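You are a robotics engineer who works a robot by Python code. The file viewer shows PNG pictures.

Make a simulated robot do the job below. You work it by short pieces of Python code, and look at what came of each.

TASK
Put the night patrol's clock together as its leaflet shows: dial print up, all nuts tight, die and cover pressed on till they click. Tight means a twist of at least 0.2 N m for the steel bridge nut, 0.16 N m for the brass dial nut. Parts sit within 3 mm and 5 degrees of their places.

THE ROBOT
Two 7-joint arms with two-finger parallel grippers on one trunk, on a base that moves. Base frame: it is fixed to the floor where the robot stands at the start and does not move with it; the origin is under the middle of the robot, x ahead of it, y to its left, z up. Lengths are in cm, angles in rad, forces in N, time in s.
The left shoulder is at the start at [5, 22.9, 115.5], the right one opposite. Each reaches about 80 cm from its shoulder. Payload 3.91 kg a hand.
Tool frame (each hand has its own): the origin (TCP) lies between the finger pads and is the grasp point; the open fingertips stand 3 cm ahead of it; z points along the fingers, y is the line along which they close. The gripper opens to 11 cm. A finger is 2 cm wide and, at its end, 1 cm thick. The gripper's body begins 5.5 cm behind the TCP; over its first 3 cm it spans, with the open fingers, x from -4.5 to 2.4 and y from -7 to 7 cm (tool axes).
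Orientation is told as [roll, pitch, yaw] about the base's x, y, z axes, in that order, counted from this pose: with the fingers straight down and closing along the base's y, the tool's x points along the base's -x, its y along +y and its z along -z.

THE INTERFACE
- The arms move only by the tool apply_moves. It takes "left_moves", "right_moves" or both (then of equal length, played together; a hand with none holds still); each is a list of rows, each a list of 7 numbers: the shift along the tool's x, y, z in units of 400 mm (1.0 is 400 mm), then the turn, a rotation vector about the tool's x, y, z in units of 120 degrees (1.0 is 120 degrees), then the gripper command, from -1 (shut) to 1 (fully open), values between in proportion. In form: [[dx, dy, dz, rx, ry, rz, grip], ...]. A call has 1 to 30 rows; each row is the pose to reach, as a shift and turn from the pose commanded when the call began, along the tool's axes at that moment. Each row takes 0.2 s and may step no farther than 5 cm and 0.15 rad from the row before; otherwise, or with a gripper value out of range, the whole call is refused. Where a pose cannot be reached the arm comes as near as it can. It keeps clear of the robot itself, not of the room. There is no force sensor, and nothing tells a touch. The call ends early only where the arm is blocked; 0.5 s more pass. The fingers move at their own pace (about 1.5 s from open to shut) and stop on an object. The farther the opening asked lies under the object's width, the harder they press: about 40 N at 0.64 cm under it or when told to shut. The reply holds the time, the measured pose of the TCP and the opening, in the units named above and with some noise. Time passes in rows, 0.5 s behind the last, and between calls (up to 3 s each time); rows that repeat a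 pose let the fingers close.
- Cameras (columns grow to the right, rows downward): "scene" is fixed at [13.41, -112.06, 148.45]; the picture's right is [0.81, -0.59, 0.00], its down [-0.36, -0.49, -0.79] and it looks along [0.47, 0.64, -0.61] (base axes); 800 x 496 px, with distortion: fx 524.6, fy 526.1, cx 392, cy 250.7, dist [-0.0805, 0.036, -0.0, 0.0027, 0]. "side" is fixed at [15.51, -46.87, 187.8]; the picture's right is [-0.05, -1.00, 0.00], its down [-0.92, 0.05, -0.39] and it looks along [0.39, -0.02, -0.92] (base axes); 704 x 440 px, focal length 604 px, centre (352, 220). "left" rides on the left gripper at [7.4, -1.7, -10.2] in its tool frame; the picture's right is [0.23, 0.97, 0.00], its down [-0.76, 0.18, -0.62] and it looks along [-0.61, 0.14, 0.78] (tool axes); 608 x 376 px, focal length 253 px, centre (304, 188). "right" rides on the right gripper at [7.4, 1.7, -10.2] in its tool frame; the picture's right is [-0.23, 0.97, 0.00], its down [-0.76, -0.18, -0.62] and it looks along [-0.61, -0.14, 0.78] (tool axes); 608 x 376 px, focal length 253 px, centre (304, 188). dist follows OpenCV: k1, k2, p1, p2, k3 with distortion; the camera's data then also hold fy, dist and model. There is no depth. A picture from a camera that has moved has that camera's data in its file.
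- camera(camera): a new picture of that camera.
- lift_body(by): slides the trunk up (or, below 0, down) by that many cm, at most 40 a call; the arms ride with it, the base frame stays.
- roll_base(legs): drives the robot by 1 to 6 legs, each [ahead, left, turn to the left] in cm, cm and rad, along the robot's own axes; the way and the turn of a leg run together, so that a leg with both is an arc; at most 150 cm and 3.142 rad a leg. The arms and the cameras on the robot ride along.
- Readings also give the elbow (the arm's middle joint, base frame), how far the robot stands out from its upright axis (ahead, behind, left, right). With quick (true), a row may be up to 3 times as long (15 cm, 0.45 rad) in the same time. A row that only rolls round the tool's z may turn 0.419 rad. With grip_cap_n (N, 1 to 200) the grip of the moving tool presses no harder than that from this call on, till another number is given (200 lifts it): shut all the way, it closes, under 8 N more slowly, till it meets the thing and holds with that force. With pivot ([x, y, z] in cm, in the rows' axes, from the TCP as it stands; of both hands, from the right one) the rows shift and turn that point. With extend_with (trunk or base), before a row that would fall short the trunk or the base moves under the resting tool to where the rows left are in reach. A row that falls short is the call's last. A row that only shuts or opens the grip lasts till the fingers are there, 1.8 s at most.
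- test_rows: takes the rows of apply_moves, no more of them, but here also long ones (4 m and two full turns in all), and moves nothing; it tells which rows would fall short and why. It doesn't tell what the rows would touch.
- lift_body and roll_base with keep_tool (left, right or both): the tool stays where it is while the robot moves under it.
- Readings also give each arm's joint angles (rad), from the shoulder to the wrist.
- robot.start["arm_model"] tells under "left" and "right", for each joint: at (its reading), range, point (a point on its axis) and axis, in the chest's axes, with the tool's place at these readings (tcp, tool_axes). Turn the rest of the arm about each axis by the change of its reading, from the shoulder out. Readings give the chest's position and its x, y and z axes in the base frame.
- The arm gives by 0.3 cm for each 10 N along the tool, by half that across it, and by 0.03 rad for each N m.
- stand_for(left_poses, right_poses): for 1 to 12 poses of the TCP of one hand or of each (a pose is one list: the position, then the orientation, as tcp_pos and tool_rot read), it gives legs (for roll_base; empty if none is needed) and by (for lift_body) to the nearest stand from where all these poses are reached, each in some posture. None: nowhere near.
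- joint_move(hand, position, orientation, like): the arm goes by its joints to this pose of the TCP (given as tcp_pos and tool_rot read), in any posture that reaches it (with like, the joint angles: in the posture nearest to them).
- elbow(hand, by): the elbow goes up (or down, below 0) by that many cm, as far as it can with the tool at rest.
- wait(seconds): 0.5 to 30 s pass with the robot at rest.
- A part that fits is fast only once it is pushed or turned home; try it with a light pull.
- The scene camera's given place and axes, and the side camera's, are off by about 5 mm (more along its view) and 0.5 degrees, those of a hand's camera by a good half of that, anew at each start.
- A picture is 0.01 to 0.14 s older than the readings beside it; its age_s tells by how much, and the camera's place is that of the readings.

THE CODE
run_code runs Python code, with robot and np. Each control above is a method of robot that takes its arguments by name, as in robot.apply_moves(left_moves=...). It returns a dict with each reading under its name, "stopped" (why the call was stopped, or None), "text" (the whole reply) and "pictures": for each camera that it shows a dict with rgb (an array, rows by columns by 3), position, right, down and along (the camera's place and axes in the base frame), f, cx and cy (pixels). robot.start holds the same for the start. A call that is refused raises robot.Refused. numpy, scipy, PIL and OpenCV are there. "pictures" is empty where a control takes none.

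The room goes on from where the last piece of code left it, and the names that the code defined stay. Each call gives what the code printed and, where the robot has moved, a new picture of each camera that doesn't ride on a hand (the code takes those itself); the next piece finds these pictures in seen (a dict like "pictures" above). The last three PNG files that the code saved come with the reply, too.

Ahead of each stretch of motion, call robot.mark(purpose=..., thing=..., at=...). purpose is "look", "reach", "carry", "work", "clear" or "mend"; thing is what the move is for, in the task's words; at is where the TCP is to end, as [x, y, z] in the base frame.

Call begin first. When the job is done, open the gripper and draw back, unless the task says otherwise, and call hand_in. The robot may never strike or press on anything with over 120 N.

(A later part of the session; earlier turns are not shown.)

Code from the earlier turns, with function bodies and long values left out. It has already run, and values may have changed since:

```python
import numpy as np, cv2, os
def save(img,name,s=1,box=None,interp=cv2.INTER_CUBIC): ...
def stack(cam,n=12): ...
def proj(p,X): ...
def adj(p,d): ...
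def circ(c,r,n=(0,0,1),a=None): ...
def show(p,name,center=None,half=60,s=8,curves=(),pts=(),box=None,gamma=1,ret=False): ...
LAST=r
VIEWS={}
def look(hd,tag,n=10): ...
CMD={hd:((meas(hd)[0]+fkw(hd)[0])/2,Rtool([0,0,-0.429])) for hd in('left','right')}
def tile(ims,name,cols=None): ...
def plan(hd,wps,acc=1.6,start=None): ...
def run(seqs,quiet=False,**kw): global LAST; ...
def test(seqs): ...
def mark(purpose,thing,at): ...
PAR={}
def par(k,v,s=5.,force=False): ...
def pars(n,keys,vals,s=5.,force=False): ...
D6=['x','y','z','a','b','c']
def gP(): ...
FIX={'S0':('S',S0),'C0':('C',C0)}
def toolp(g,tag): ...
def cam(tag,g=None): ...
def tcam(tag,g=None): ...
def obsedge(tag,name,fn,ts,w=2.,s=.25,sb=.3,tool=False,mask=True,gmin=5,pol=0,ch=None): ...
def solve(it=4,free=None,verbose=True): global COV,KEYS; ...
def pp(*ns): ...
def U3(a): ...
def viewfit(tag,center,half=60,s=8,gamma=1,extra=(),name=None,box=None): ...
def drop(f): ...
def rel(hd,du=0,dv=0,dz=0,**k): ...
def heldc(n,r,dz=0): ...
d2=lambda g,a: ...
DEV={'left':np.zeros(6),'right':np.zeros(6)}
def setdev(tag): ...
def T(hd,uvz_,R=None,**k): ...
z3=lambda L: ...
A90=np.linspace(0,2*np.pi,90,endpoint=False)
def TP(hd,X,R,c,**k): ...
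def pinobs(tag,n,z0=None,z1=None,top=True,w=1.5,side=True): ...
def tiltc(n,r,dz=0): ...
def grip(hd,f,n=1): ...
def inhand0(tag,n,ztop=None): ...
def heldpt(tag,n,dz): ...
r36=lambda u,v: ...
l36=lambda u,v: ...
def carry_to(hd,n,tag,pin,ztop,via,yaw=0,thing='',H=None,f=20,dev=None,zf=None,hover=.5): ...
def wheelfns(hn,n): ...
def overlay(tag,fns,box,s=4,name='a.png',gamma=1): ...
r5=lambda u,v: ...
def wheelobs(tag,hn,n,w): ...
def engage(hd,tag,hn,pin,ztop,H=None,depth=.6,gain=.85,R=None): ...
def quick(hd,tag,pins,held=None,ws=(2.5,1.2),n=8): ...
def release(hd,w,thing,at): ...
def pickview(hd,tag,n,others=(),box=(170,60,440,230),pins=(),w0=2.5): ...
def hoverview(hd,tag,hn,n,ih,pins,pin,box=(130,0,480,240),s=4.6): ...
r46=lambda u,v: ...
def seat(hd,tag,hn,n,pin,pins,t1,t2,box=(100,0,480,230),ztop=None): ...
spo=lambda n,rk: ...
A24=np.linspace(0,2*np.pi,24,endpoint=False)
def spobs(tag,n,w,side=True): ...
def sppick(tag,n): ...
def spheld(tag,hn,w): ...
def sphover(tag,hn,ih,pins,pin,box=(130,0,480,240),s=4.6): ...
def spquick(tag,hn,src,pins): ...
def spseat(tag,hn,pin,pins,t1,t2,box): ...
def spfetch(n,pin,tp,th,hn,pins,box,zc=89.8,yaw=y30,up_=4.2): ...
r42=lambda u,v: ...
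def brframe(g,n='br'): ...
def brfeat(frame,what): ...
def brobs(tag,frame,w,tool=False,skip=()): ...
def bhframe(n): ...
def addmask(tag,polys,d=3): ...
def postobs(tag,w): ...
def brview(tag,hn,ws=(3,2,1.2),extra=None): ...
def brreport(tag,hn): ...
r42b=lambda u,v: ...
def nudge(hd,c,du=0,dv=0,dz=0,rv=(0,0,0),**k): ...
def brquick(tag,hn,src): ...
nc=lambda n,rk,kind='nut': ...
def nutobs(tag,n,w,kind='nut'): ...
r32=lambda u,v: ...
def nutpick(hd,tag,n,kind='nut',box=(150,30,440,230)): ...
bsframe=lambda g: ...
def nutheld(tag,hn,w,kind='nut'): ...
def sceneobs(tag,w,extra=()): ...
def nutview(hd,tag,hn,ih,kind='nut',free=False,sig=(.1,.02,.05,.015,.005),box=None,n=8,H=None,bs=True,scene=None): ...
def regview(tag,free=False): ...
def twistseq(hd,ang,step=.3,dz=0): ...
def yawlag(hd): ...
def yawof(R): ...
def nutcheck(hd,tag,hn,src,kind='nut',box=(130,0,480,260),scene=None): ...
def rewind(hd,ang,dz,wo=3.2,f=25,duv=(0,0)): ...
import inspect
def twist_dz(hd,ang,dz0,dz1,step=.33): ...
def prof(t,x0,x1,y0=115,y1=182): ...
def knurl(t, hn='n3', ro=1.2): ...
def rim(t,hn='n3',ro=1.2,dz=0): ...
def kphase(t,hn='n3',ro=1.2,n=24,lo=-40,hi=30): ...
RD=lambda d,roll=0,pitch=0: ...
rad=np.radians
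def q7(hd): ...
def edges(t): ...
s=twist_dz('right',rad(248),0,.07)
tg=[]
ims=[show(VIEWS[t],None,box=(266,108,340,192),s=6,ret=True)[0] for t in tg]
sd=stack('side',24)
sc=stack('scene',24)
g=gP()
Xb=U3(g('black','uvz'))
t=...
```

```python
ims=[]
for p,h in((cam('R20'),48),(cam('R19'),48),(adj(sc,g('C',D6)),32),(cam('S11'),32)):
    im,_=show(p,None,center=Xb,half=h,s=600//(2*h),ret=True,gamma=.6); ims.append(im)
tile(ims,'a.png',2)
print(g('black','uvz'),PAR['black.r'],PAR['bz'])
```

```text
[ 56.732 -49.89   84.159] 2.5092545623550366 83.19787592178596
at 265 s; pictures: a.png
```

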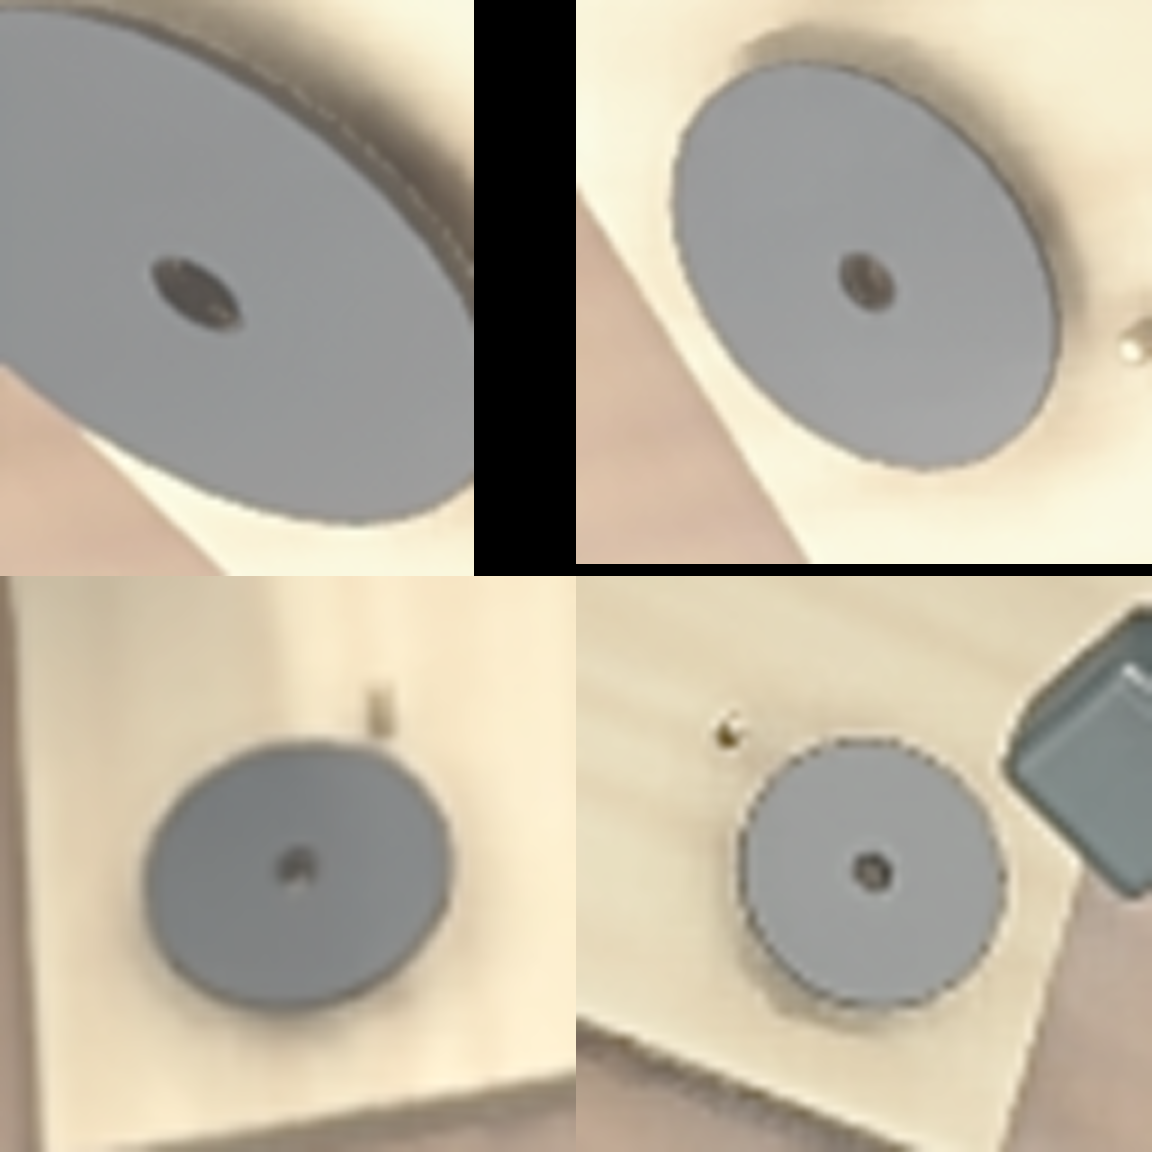

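```python
pars('blk',['ro','ri','h'],[2.505,.33,.96],[.03,.03,.05],True)
bu,bv=g('black','uv'); DEV['right']=gP()('oright',D6)
sr=plan('right',[rel('right',0,0,4.2,r=2,w=3.9),T('right',(58.5,-33,95),RD(-195),r=6,w=6.8),T('right',(bu,bv+.8,92),RD(-145),r=2.5),T('right',(bu,bv,88.2),RD(-140),v=2)],start=(CMD['right'][0],CMD['right'][1],3.9))
t=test({'right':sr})
if 'fall short' not in t:
    release('right',3.9,'third steel nut',U3([60.2,-17.8,94.5]))
    mark('reach','black disc',U3([bu,bv,86.4]))
    run({'right':sr})
    c=nutpick('right','R26','black','blk',box=(140,10,480,260))
```

```text
18 rows: every row is in reach
right t 271.2 cmd [ 56.782 -49.879  88.21 ] meas-cmd [-0.15 -0.08  0.04] fk-cmd [-0.25  0.01  0.04] rot [ 0.002 -0.002  0.003] fkrot [ 0.002 -0.     0.003] open 6.82 q [1.051, 1.669, -1.414, 2.323, -1.785, 1.276, -0.009] elb [ 33. -67. 117.] chest z 115.58
black u=56.730(0.006) v=-49.890(0.007) z=84.160(0.013) r=2.501(0.015)
dev right [-0.097 -0.012 -0.003] [ 0.002 -0.001  0.003] true [ 56.685 -49.891  88.207]
in tool [0.033 0.033 4.047]
at 271 s; pictures: scene, side, a.png
```

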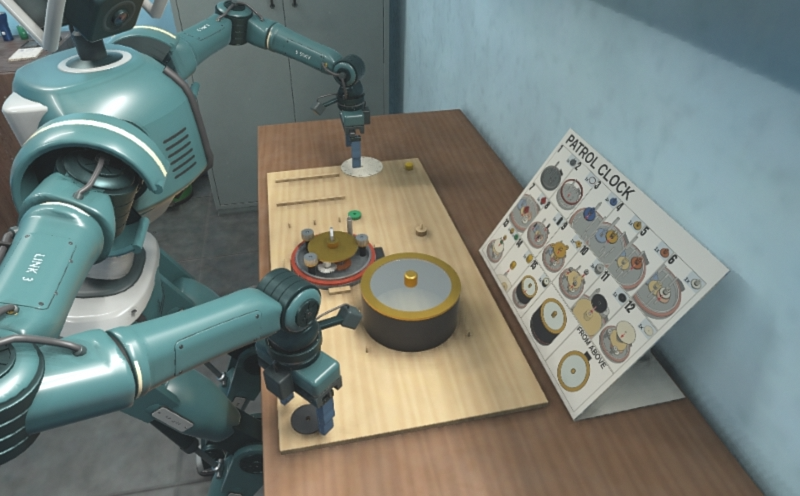

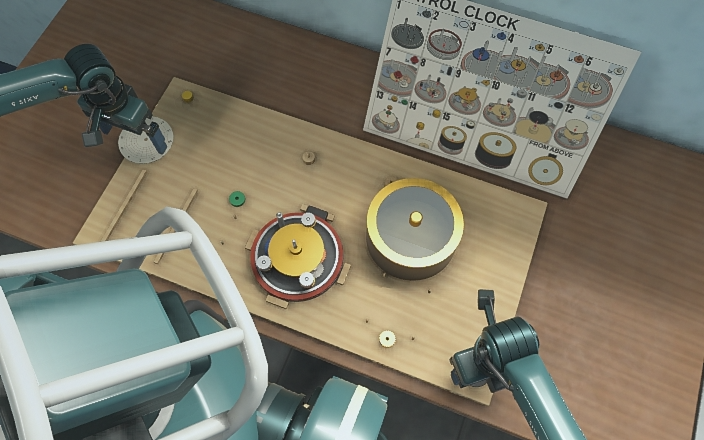

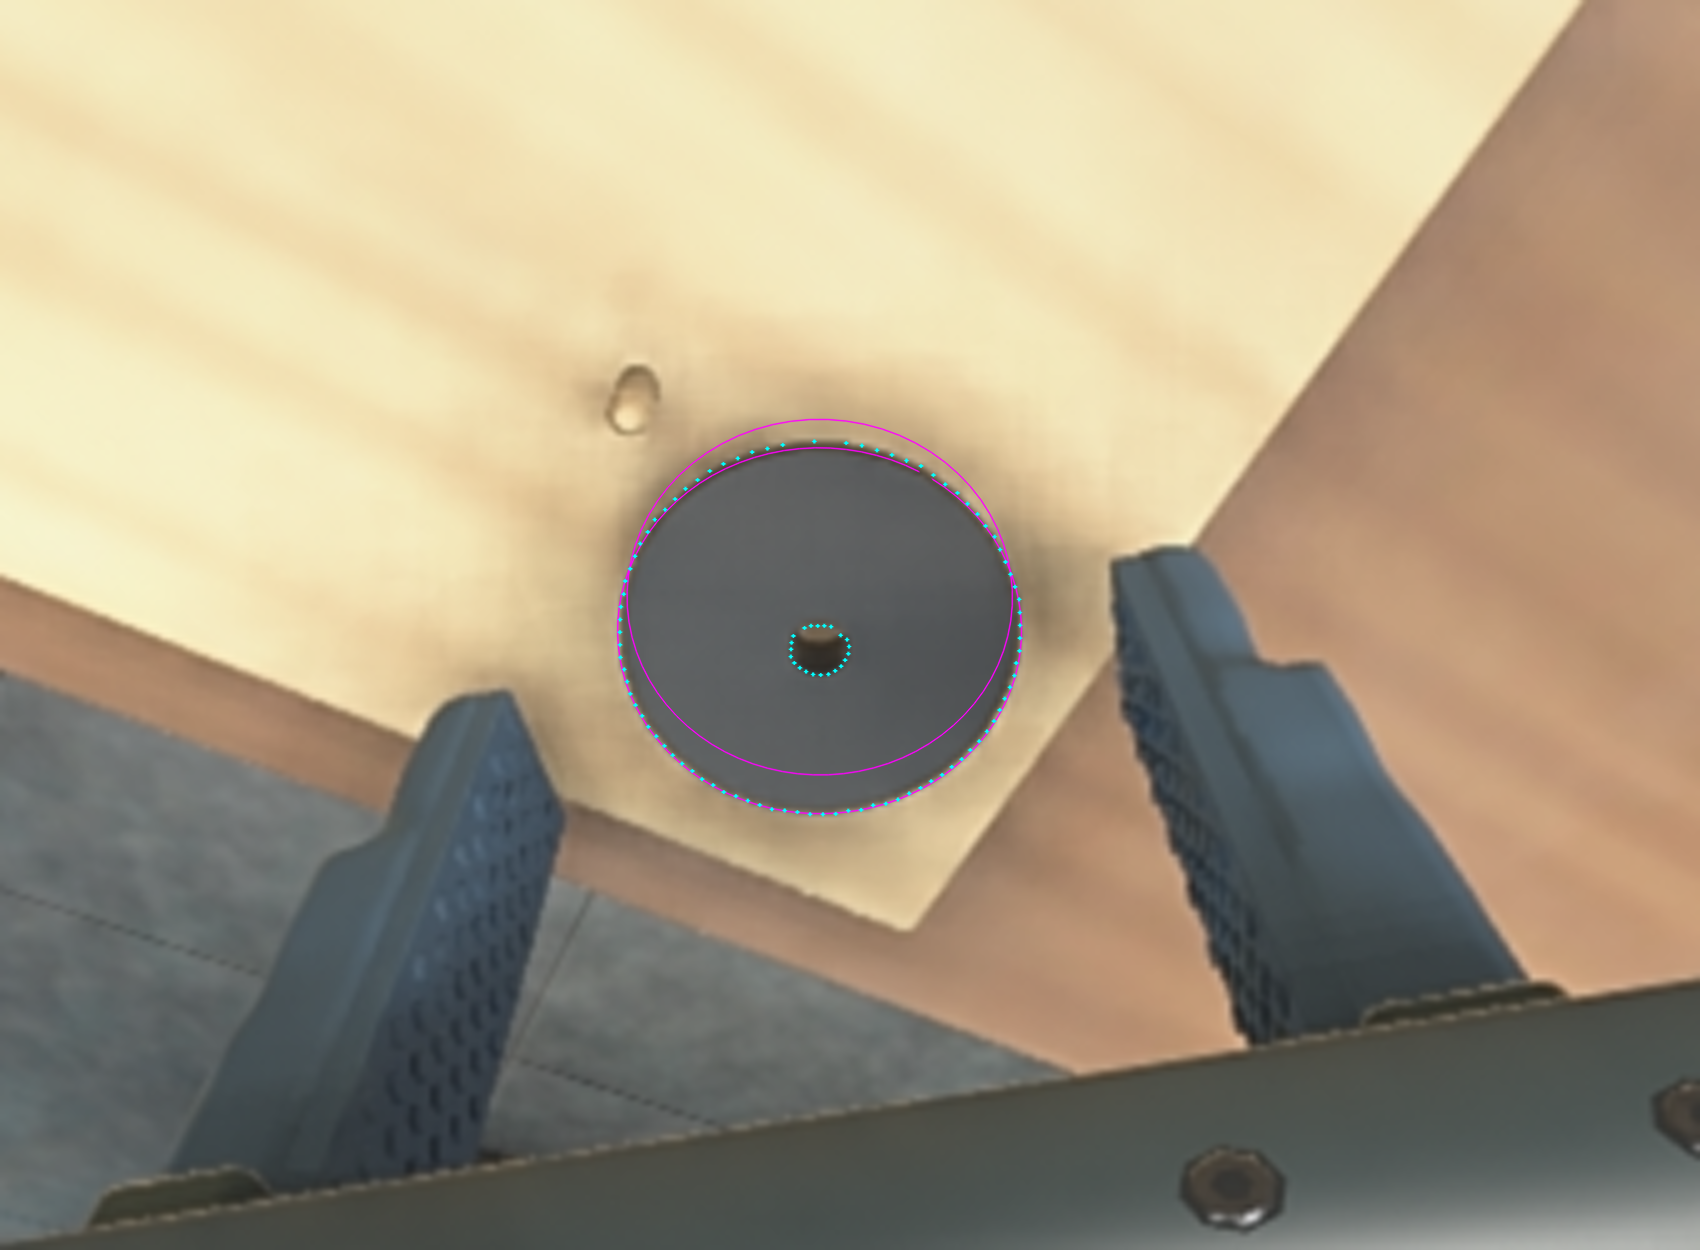

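```python
bu,bv=gP()('black','uv')
run({'right':plan('right',[T('right',(bu,bv,86.38),RD(-140),v=1.2)])})
par('blk.th',.25,.1,True)
def split(tag,tool=False):
    # angles (of circ) on the side facing the camera / away from it
    c=(tcam if tool else cam)(tag)['position']; return c
def discobs(tag,name,fn,w,kind,tool=False):
    # fn(r,dz) -> curve; far side: top edge, near side: lower edge of the rim
    g=gP(); cp=(tcam if tool else cam)(tag)['position']; X=fn(lambda g:g(kind+'.ro'),0)(g,A90); C=X.mean(0)
    near=((X-C)[:,:2]*(cp-X)[:,:2]).sum(1)>0
    obsedge(tag,name+'o',fn(lambda g:g(kind+'.ro'),0),A90[~near],w,s=.3,tool=tool)
    obsedge(tag,name+'b',fn(lambda g:g(kind+'.ro'),lambda g:g(kind+'.th')),A90[near],w,s=.4,tool=tool)
    obsedge(tag,name+'i',fn(lambda g:g(kind+'.ri'),0),A24,w,s=.35,sb=.6,mask=False,tool=tool)
def lying(n): return lambda r,dz:(lambda g,a:circ(U3(g(n,'uvz'))-np.array([0,0,dz(g) if callable(dz) else dz]),r(g),(0,0,1),a))
look('right','R27');regview('R27')
for w in(3,2,1.2):
    for t in('R26','R27'): discobs(t,'black',lying('black'),w,'blk')
    solve(2,free=['vR27.','vR26.','black.','blk.'],verbose=False)
pp('black');pp('blk');setdev('R27'); t_,Rt=toolp(gP(),'R27'); c=Rt.T@(U3(gP()('black','uvz'))-t_); print(c)
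viewfit('R27',None,s=5,box=(140,10,480,260),name='a.png');
```

```text
right t 272.1 cmd [ 56.828 -49.878  86.383] meas-cmd [-0.06 -0.06 -0.  ] fk-cmd [-0.09 -0.02 -0.03] rot [ 0.003 -0.002  0.004] fkrot [ 0.002 -0.003  0.003] open 6.82 q [1.014, 1.641, -1.443, 2.295, -1.836, 1.227, 0.005] elb [ 34. -67. 116.] chest z 115.58
black u=56.728(0.006) v=-49.891(0.007) z=84.164(0.013) r=2.505(0.015)
blk ro=2.493(0.011) ri=0.349(0.020) h=0.960(0.050) th=0.259(0.035)
dev right [-0.013 -0.013 -0.074] [ 0.002 -0.002  0.003] true [ 56.815 -49.892  86.309]
[-0.068 -0.056  2.144]
at 272 s; pictures: scene, side, a.png
```

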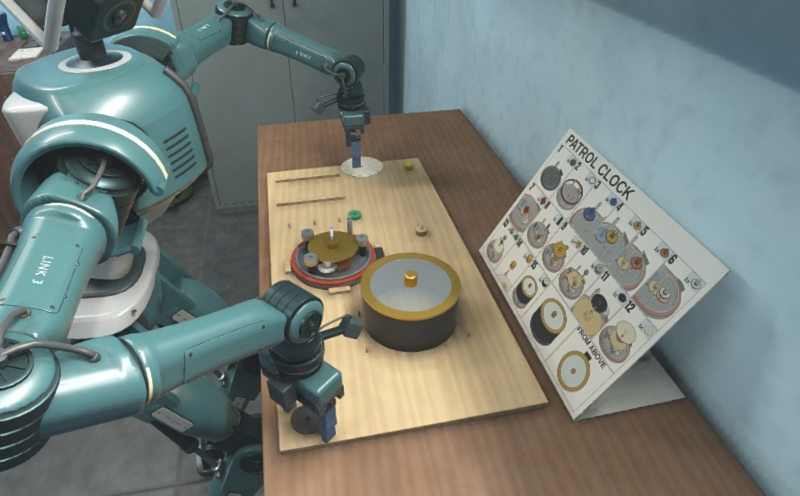

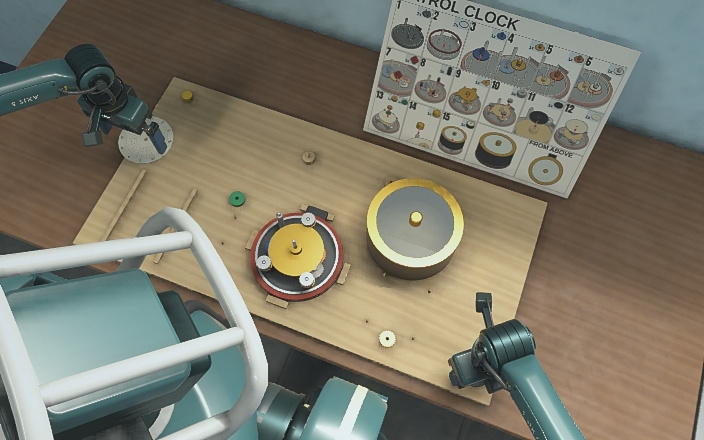

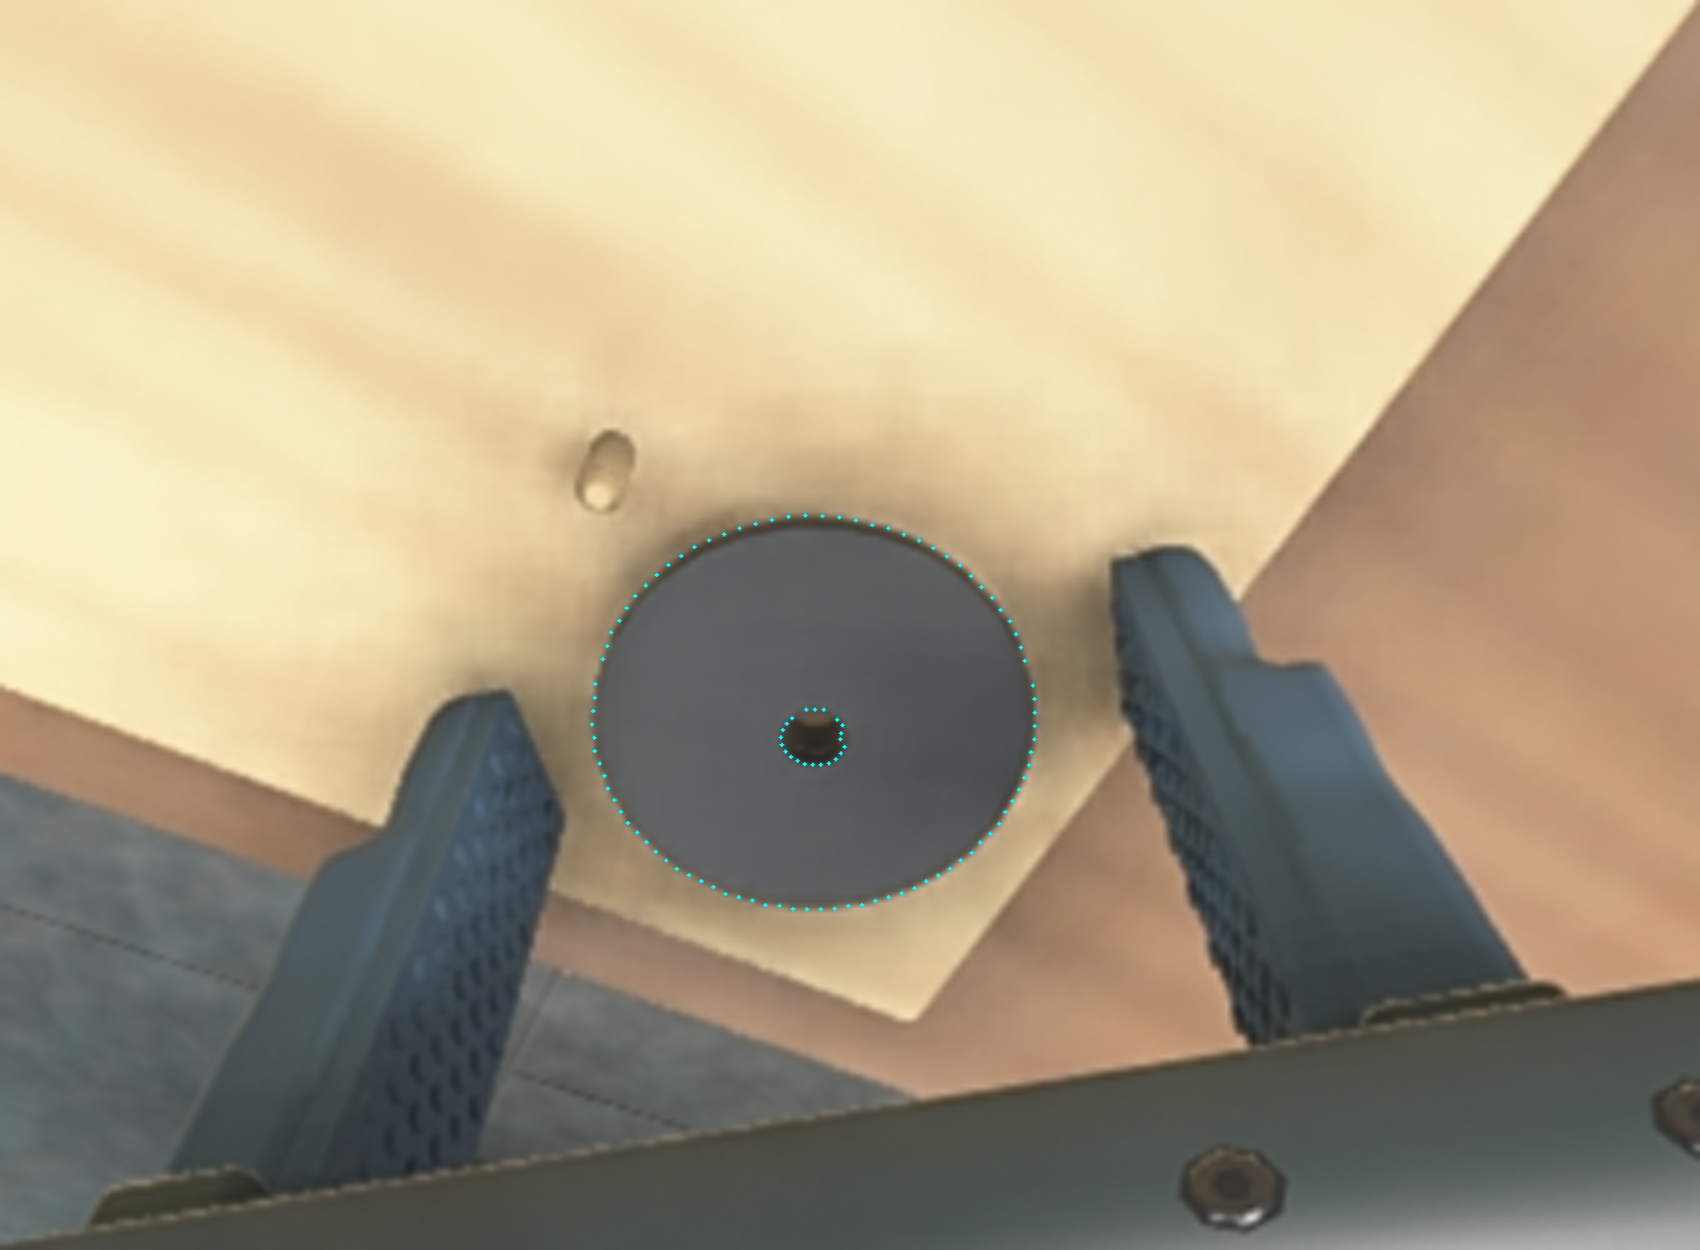

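```python
HB=.96
ih=inhand0('R27','black'); cB=np.array([ih[0],0,ih[2]+HB]); print(ih)
grip('right',20)
au,av=gP()('arbor','uv'); mark('carry','black disc',U3([au,av,88.58+cB[2]]))
up=rel('right',0,0,4,r=2.4,v=3)
DEV['right']=gP()('oright',D6)+np.r_[U3([-.03,-.1,0]),0,0,0]
wps=[up,TP('right',(59,-36,92),RD(-112),cB,r=5),TP('right',(au-.5,av-2,94),RD(-76),cB,r=1.8),TP('right',(au,av,91.54+.5),RD(-72),cB,v=1.5)]
run({'right':plan('right',wps)})
def nutpolys(tag):
    g=gP(); return [proj(cam(tag),np.r_[circ(U3([*g(n,'uv'),87.34]),1.25),circ(U3([*g(n,'uv'),88.46]),1.25)]) for n in('stB','stL','stF')]
def scene2(tag,w,extra=()):
    old=addmask(tag,list(extra),2)
    for n in('stB','stL','stF'): pinobs(tag,n,top=True,w=w,side=False)
    VIEWS[tag]['mask']=old
    sceneobs(tag,w,list(extra)+nutpolys(tag))
def discview(hd,tag,hn,ih,kind,free=False,sig=(.08,.02,.05,.02,.005),box=(110,0,500,270),scene=scene2,H=None):
    H=H or PAR[kind+'.h']; look(hd,tag,8);regview(tag,free);pars(hn,'xyzab',ih,list(sig),True)
    for w in(3,2,1.2):
        discobs(tag,'held',lambda r,dz:heldc(hn,r,dz),w,kind,True); r_=PAR[kind+'.ro']
        scene(tag,w,[proj(tcam(tag),np.r_[heldc(hn,r_)(gP(),A24),heldc(hn,r_,PAR[kind+'.th'])(gP(),A24)])])
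        solve(2,free=['v'+tag+'.',hn+'.'],verbose=False)
    pp(hn);setdev(tag);X=heldpt(tag,hn,H)[1];print('bottom',X)
    overlay(tag,(heldc(hn,r_),heldc(hn,PAR[kind+'.ri'],H)),box,4); return X
X=discview('right','R28','hb',ih,'blk'); print(gP()('arbor','uv'))
```

```text
[-0.068  0.     2.144 -0.001  0.   ]
right t 273.2 cmd [ 56.828 -49.878  86.383] meas-cmd [-0.05 -0.05  0.03] fk-cmd [-0.15 -0.05 -0.03] rot [ 0.003 -0.002  0.004] fkrot [ 0.003 -0.001  0.002] open 4.91 q [1.014, 1.642, -1.443, 2.295, -1.834, 1.229, 0.005] elb [ 34. -67. 116.] chest z 115.58
right t 276.4 cmd [ 64.824 -13.517  95.154] meas-cmd [-0.02  0.07 -0.27] fk-cmd [ 0.04  0.04 -0.17] rot [-0.001  0.002 -0.   ] fkrot [-0.001  0.003  0.   ] open 4.91 q [1.41, 0.314, -1.468, 1.932, -1.693, 1.676, -0.279] elb [ 64. -44. 111.] chest z 115.77
hb x=-0.046(0.018) y=0.013(0.006) z=2.108(0.030) a=-0.001(0.007) b=-0.002(0.004)
dev right [ 0.001  0.126 -0.181] [-0.001  0.002  0.   ] true [ 64.825 -13.391  94.973]
bottom [ 64.843 -13.439  91.905]
[ 64.766 -13.693]
at 276 s; pictures: scene, side, a.png
```

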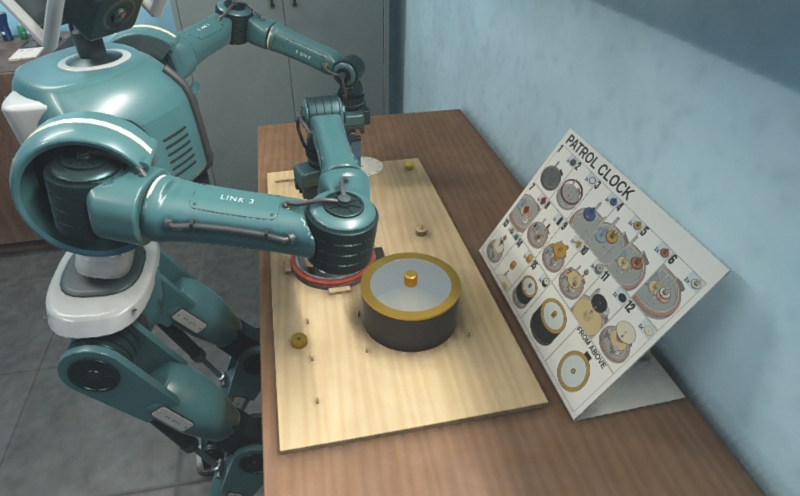

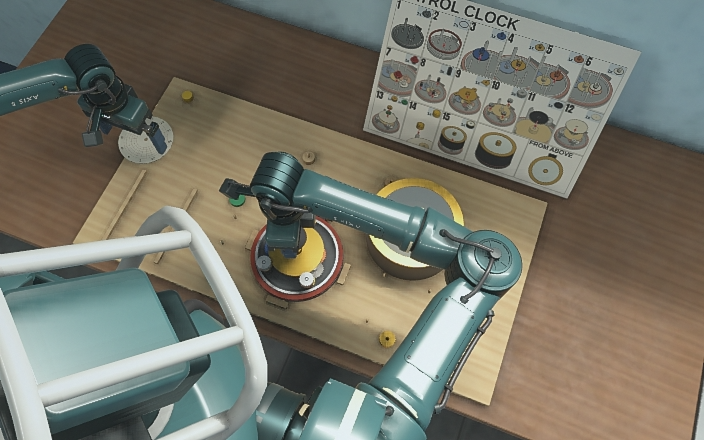

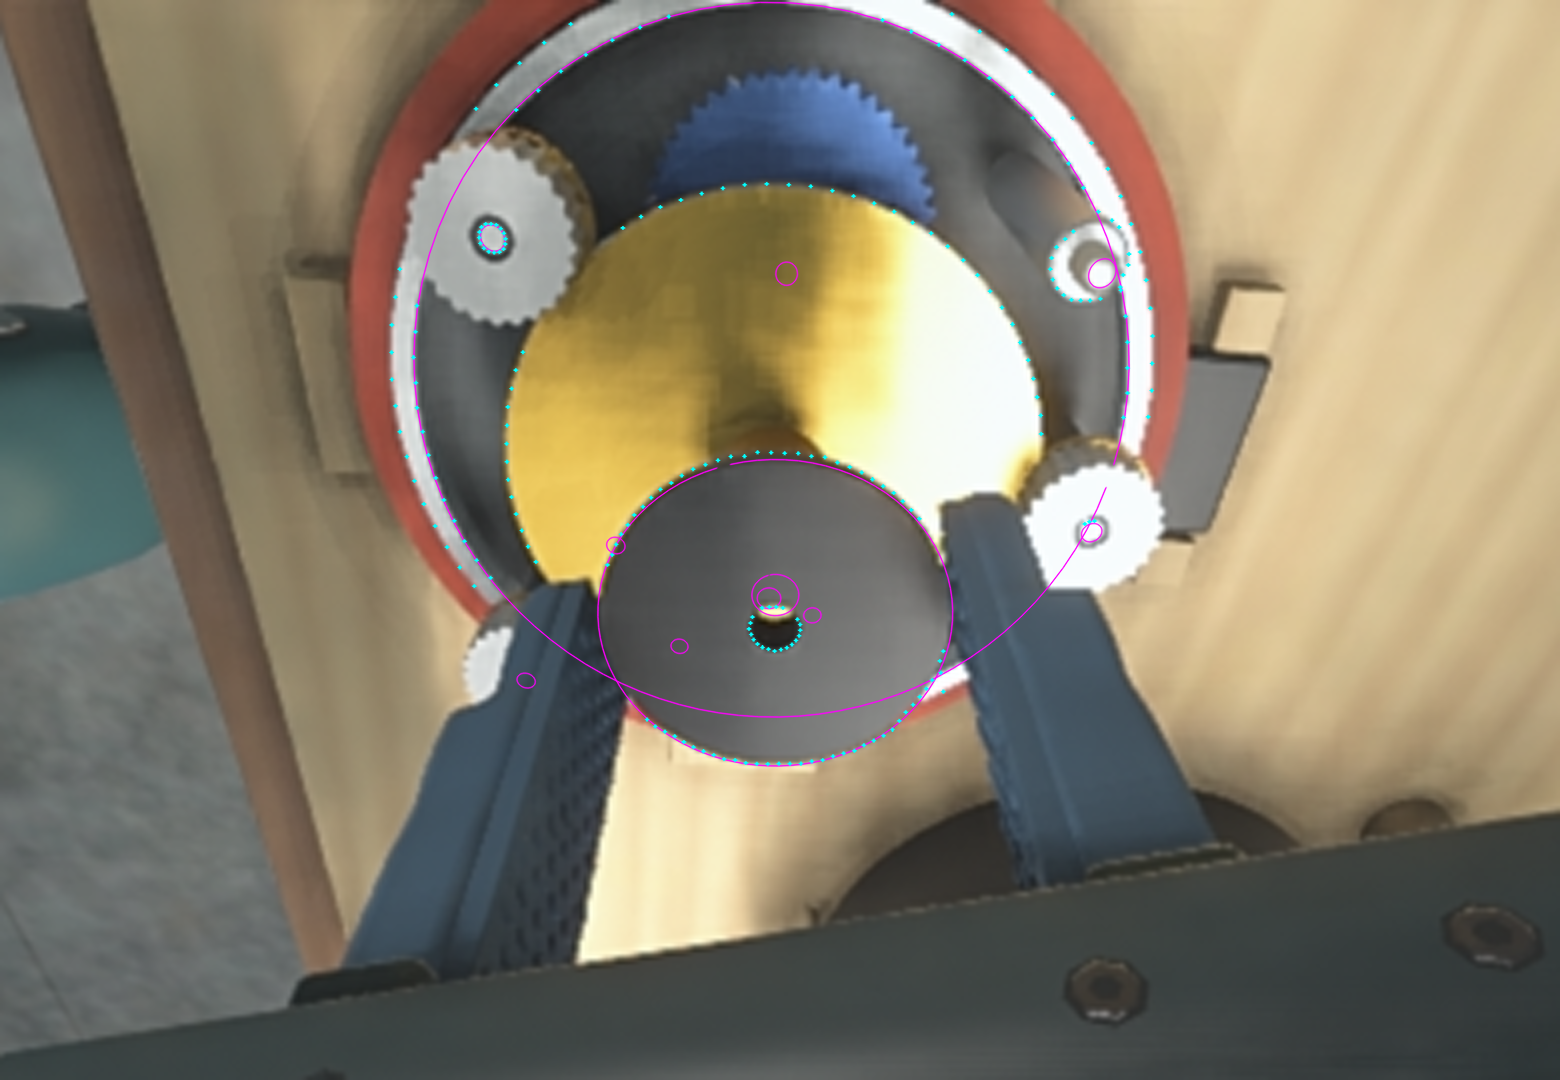

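```python
engage('right','R28','hb','arbor',91.54,H=HB,depth=.7,gain=.9)
X=discview('right','R29','hb2',gP()('hb','xyzab'),'blk',free=True)
```

```text
corr [-0.07  -0.229]
right t 277.6 cmd [ 64.754 -13.746  94.089] meas-cmd [-0.01 -0.02  0.04] fk-cmd [ 0.08 -0.13 -0.01] rot [0.003 0.002 0.001] fkrot [ 0.002 -0.001 -0.001] open 4.91 q [1.395, 0.332, -1.482, 1.944, -1.714, 1.658, -0.283] elb [ 64. -44. 111.] chest z 115.77
hb2 x=-0.029(0.018) y=0.018(0.006) z=2.081(0.029) a=-0.002(0.006) b=-0.004(0.004)
dev right [-0.057  0.026 -0.019] [ 0.003  0.    -0.   ] true [ 64.698 -13.719  94.07 ]
bottom [ 64.713 -13.739  91.029]
at 278 s; pictures: scene, side, a.png
```

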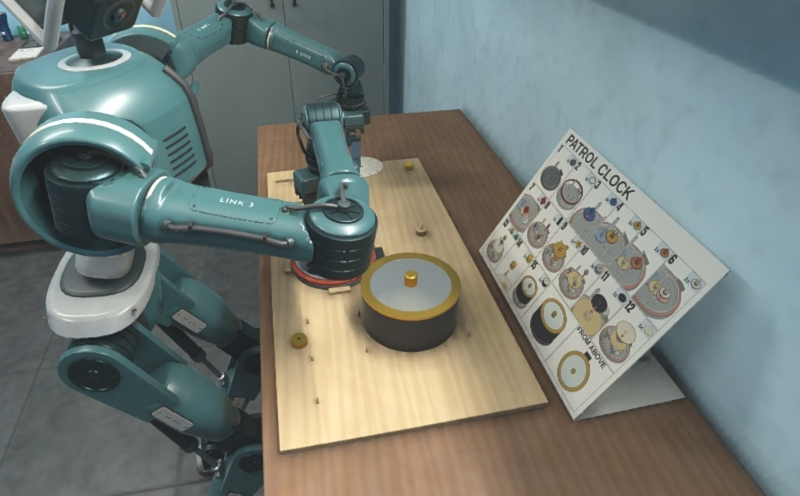

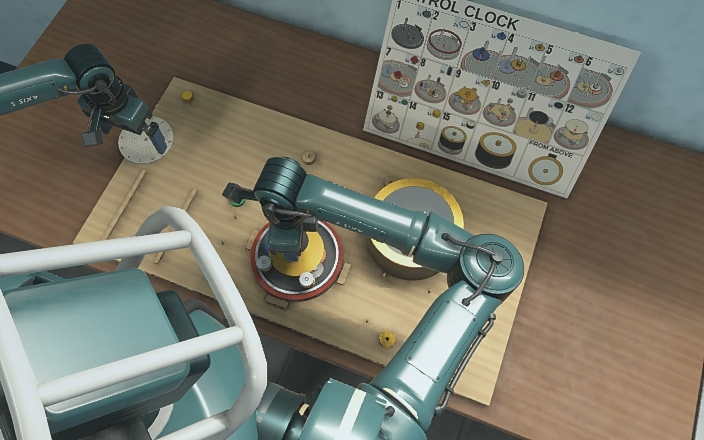

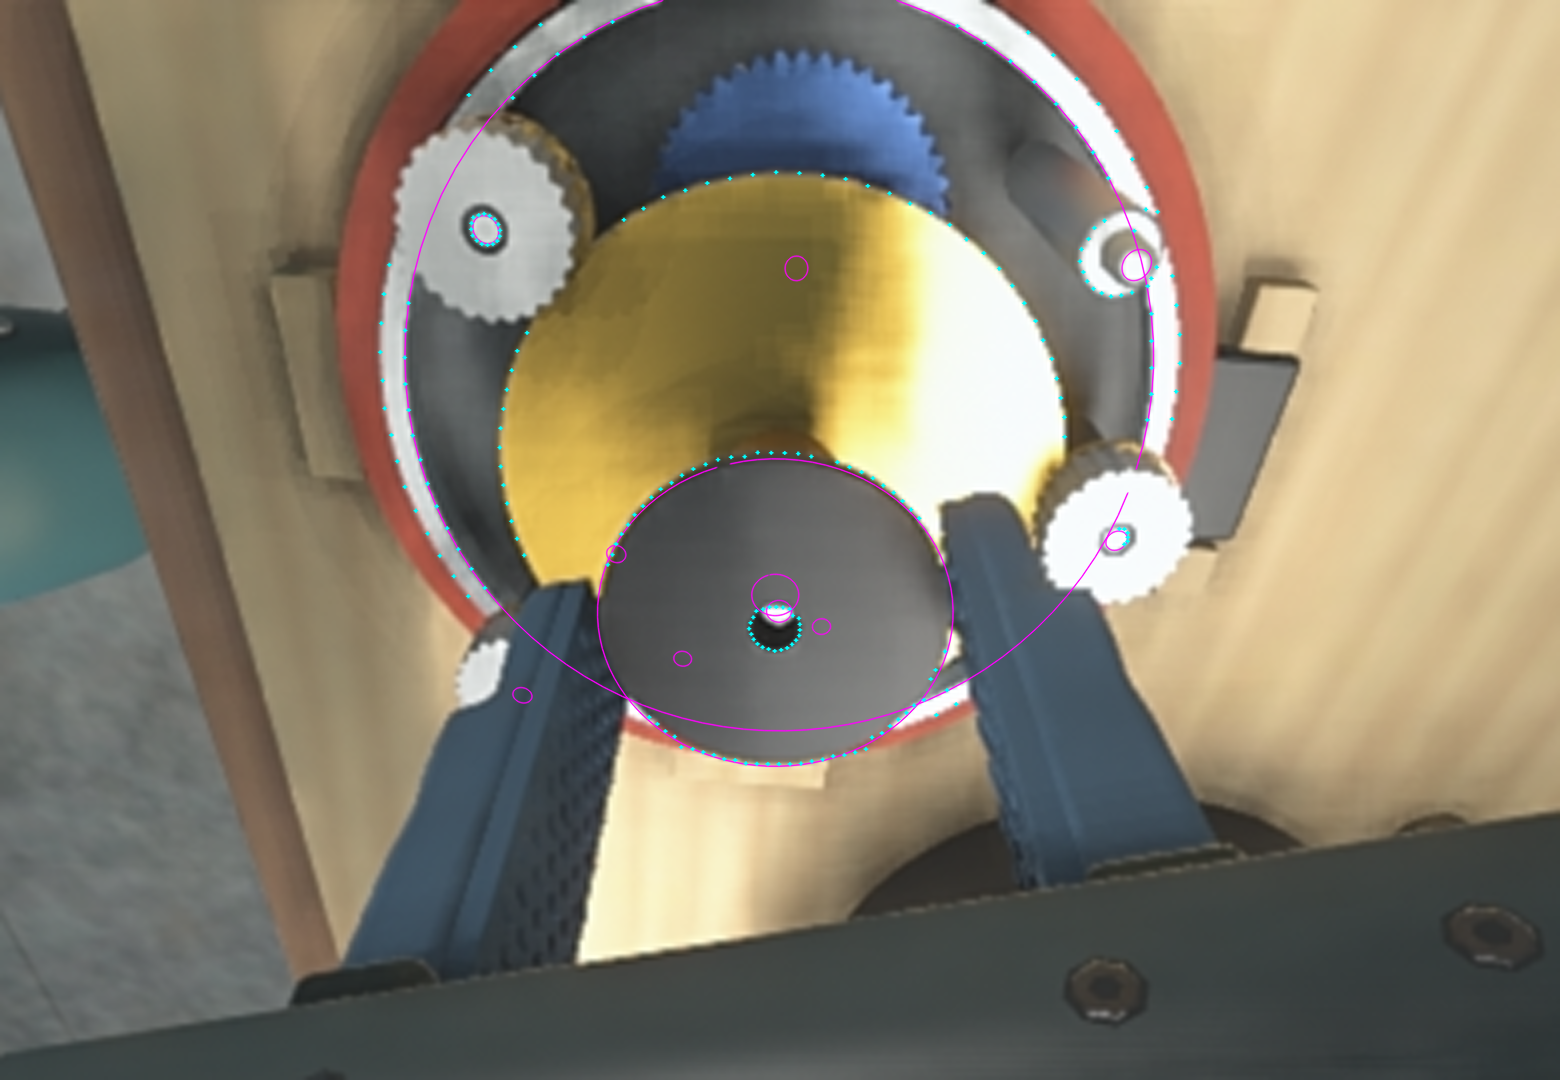

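```python
run({'right':plan('right',[rel('right',.03,.01,88.48-X[2],v=.8)])})
X=discview('right','R30','hb3',gP()('hb','xyzab'),'blk',free=True)
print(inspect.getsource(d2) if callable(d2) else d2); print([ (k,round(PAR[k],3)) for k in PAR if 'dial' in k])
look('left','L56'); regview('L56'); save(VIEWS['L56'],'b.png',3)
```

```text
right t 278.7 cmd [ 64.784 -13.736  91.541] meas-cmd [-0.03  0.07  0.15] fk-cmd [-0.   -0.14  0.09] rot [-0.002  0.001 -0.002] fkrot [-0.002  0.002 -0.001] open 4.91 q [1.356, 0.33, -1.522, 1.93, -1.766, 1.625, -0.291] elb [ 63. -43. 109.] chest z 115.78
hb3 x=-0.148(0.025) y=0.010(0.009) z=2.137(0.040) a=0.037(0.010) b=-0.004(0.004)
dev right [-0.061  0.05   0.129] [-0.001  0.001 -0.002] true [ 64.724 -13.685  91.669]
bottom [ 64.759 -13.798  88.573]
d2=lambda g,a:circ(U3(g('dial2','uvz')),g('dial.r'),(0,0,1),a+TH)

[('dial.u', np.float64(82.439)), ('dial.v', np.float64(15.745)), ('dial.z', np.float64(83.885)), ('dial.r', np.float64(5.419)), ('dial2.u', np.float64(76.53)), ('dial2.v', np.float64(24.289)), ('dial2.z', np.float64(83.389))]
at 279 s; pictures: scene, side, a.png, b.png
```

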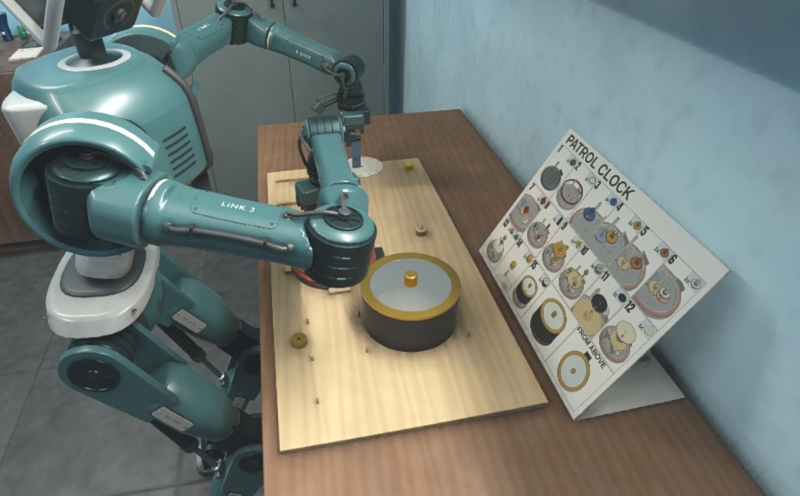

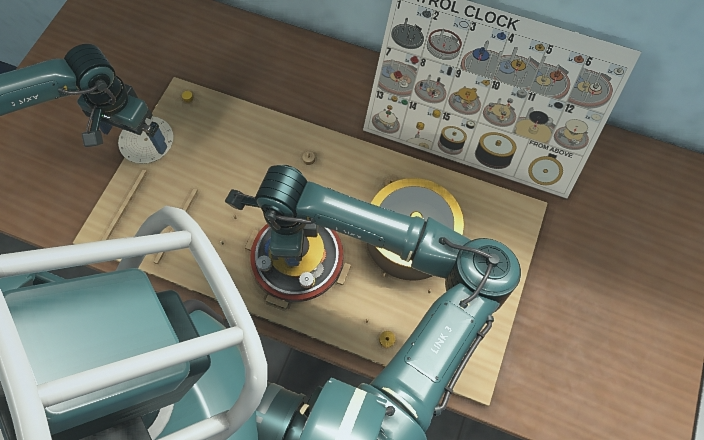

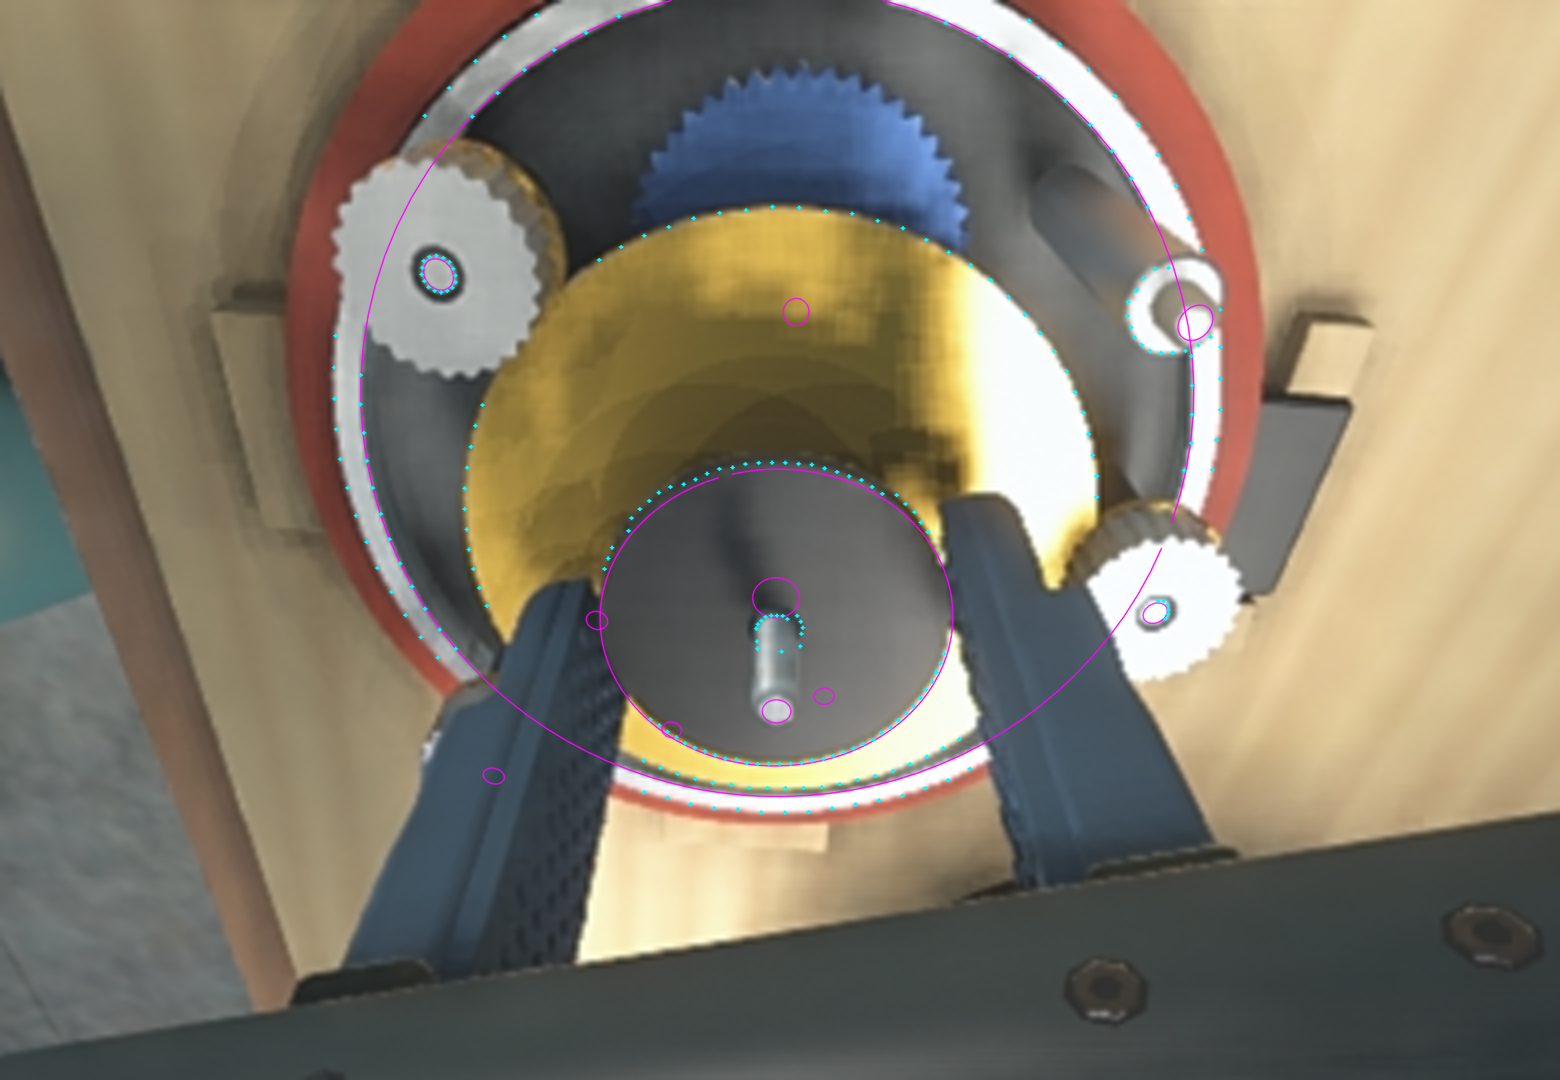

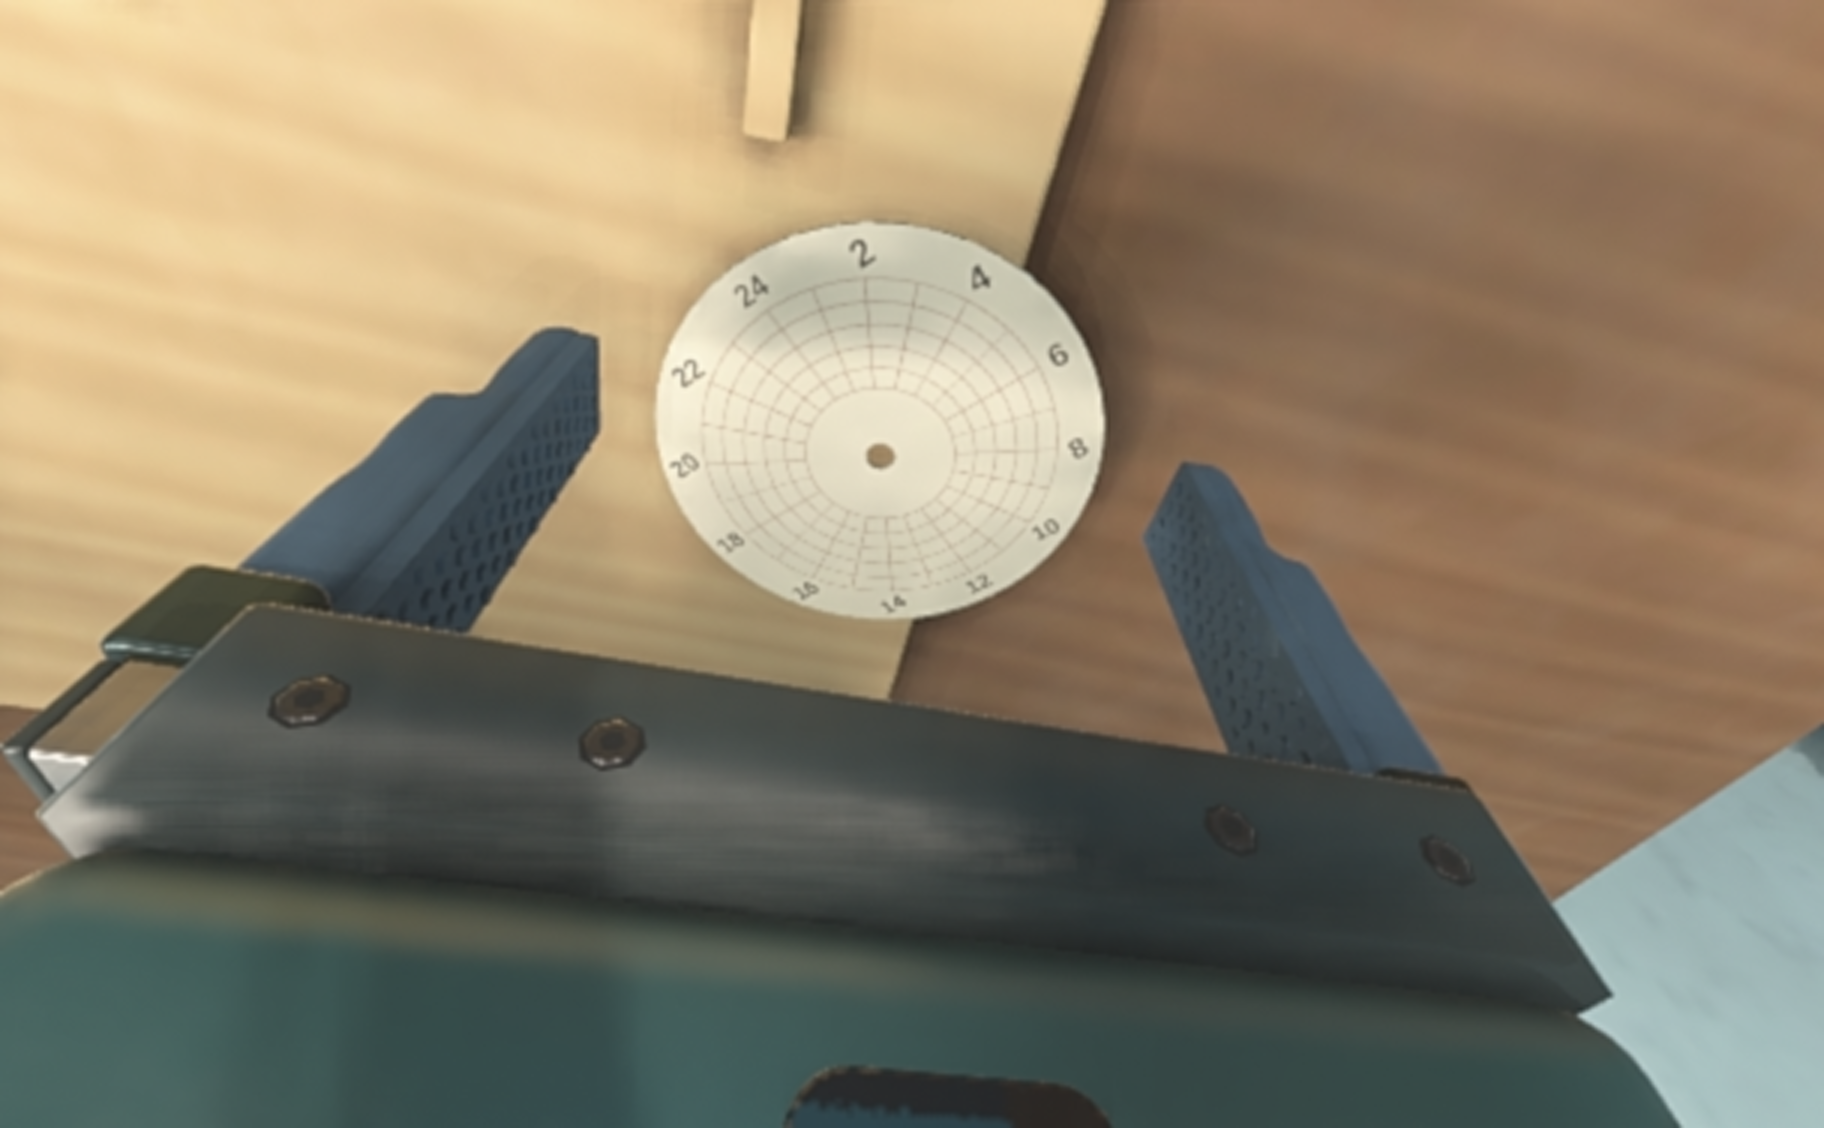

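```python
drop(lambda k:k[0] in('R30','R29'))
pars('dl',['ro','ri','h','th'],[5.4,.35,.2,.2],[.03,.03,.03,.03],True)
for w in(3,2,1.2):
    discobs('L56','dial2',lying('dial2'),w,'dl'); solve(2,free=['vL56.','dial2.','dl.'],verbose=False)
pp('dial2');pp('dl');setdev('L56'); t_,Rt=toolp(gP(),'L56'); print(Rt.T@(U3(gP()('dial2','uvz'))-t_))
pars('bn',['ro','ri','h'],[1.38,.34,1.11],[.1,.05,.05],True)
for w in(4,2.5,1.5):
    for t in('R19','R20'): nutobs(t,'bnut',w,'bn')
    solve(2,free=['bnut.','bn.'],verbose=False)
pp('bnut');pp('bn')
tile([viewfit('L56',U3(gP()('dial2','uvz')),half=90,s=5),viewfit('R19',U3(gP()('bnut','uvz')),half=30,s=10),viewfit('R20',U3(gP()('bnut','uvz')),half=45,s=10)],'a.png',2)
```

```text
dial2 u=76.531(0.008) v=24.288(0.011) z=83.389(0.016)
dl ro=5.384(0.017) ri=0.350(0.025) h=0.200(0.030) th=0.176(0.029)
dev left [ 0.134 -0.013  0.068] [-0.001 -0.001 -0.001] true [74.314 24.265 89.553]
[-2.203  0.034  6.169]
bnut u=56.538(0.007) v=-34.091(0.006) z=84.317(0.047)
bn ro=1.348(0.013) ri=0.329(0.023) h=1.110(0.050)
at 279 s; pictures: a.png
```

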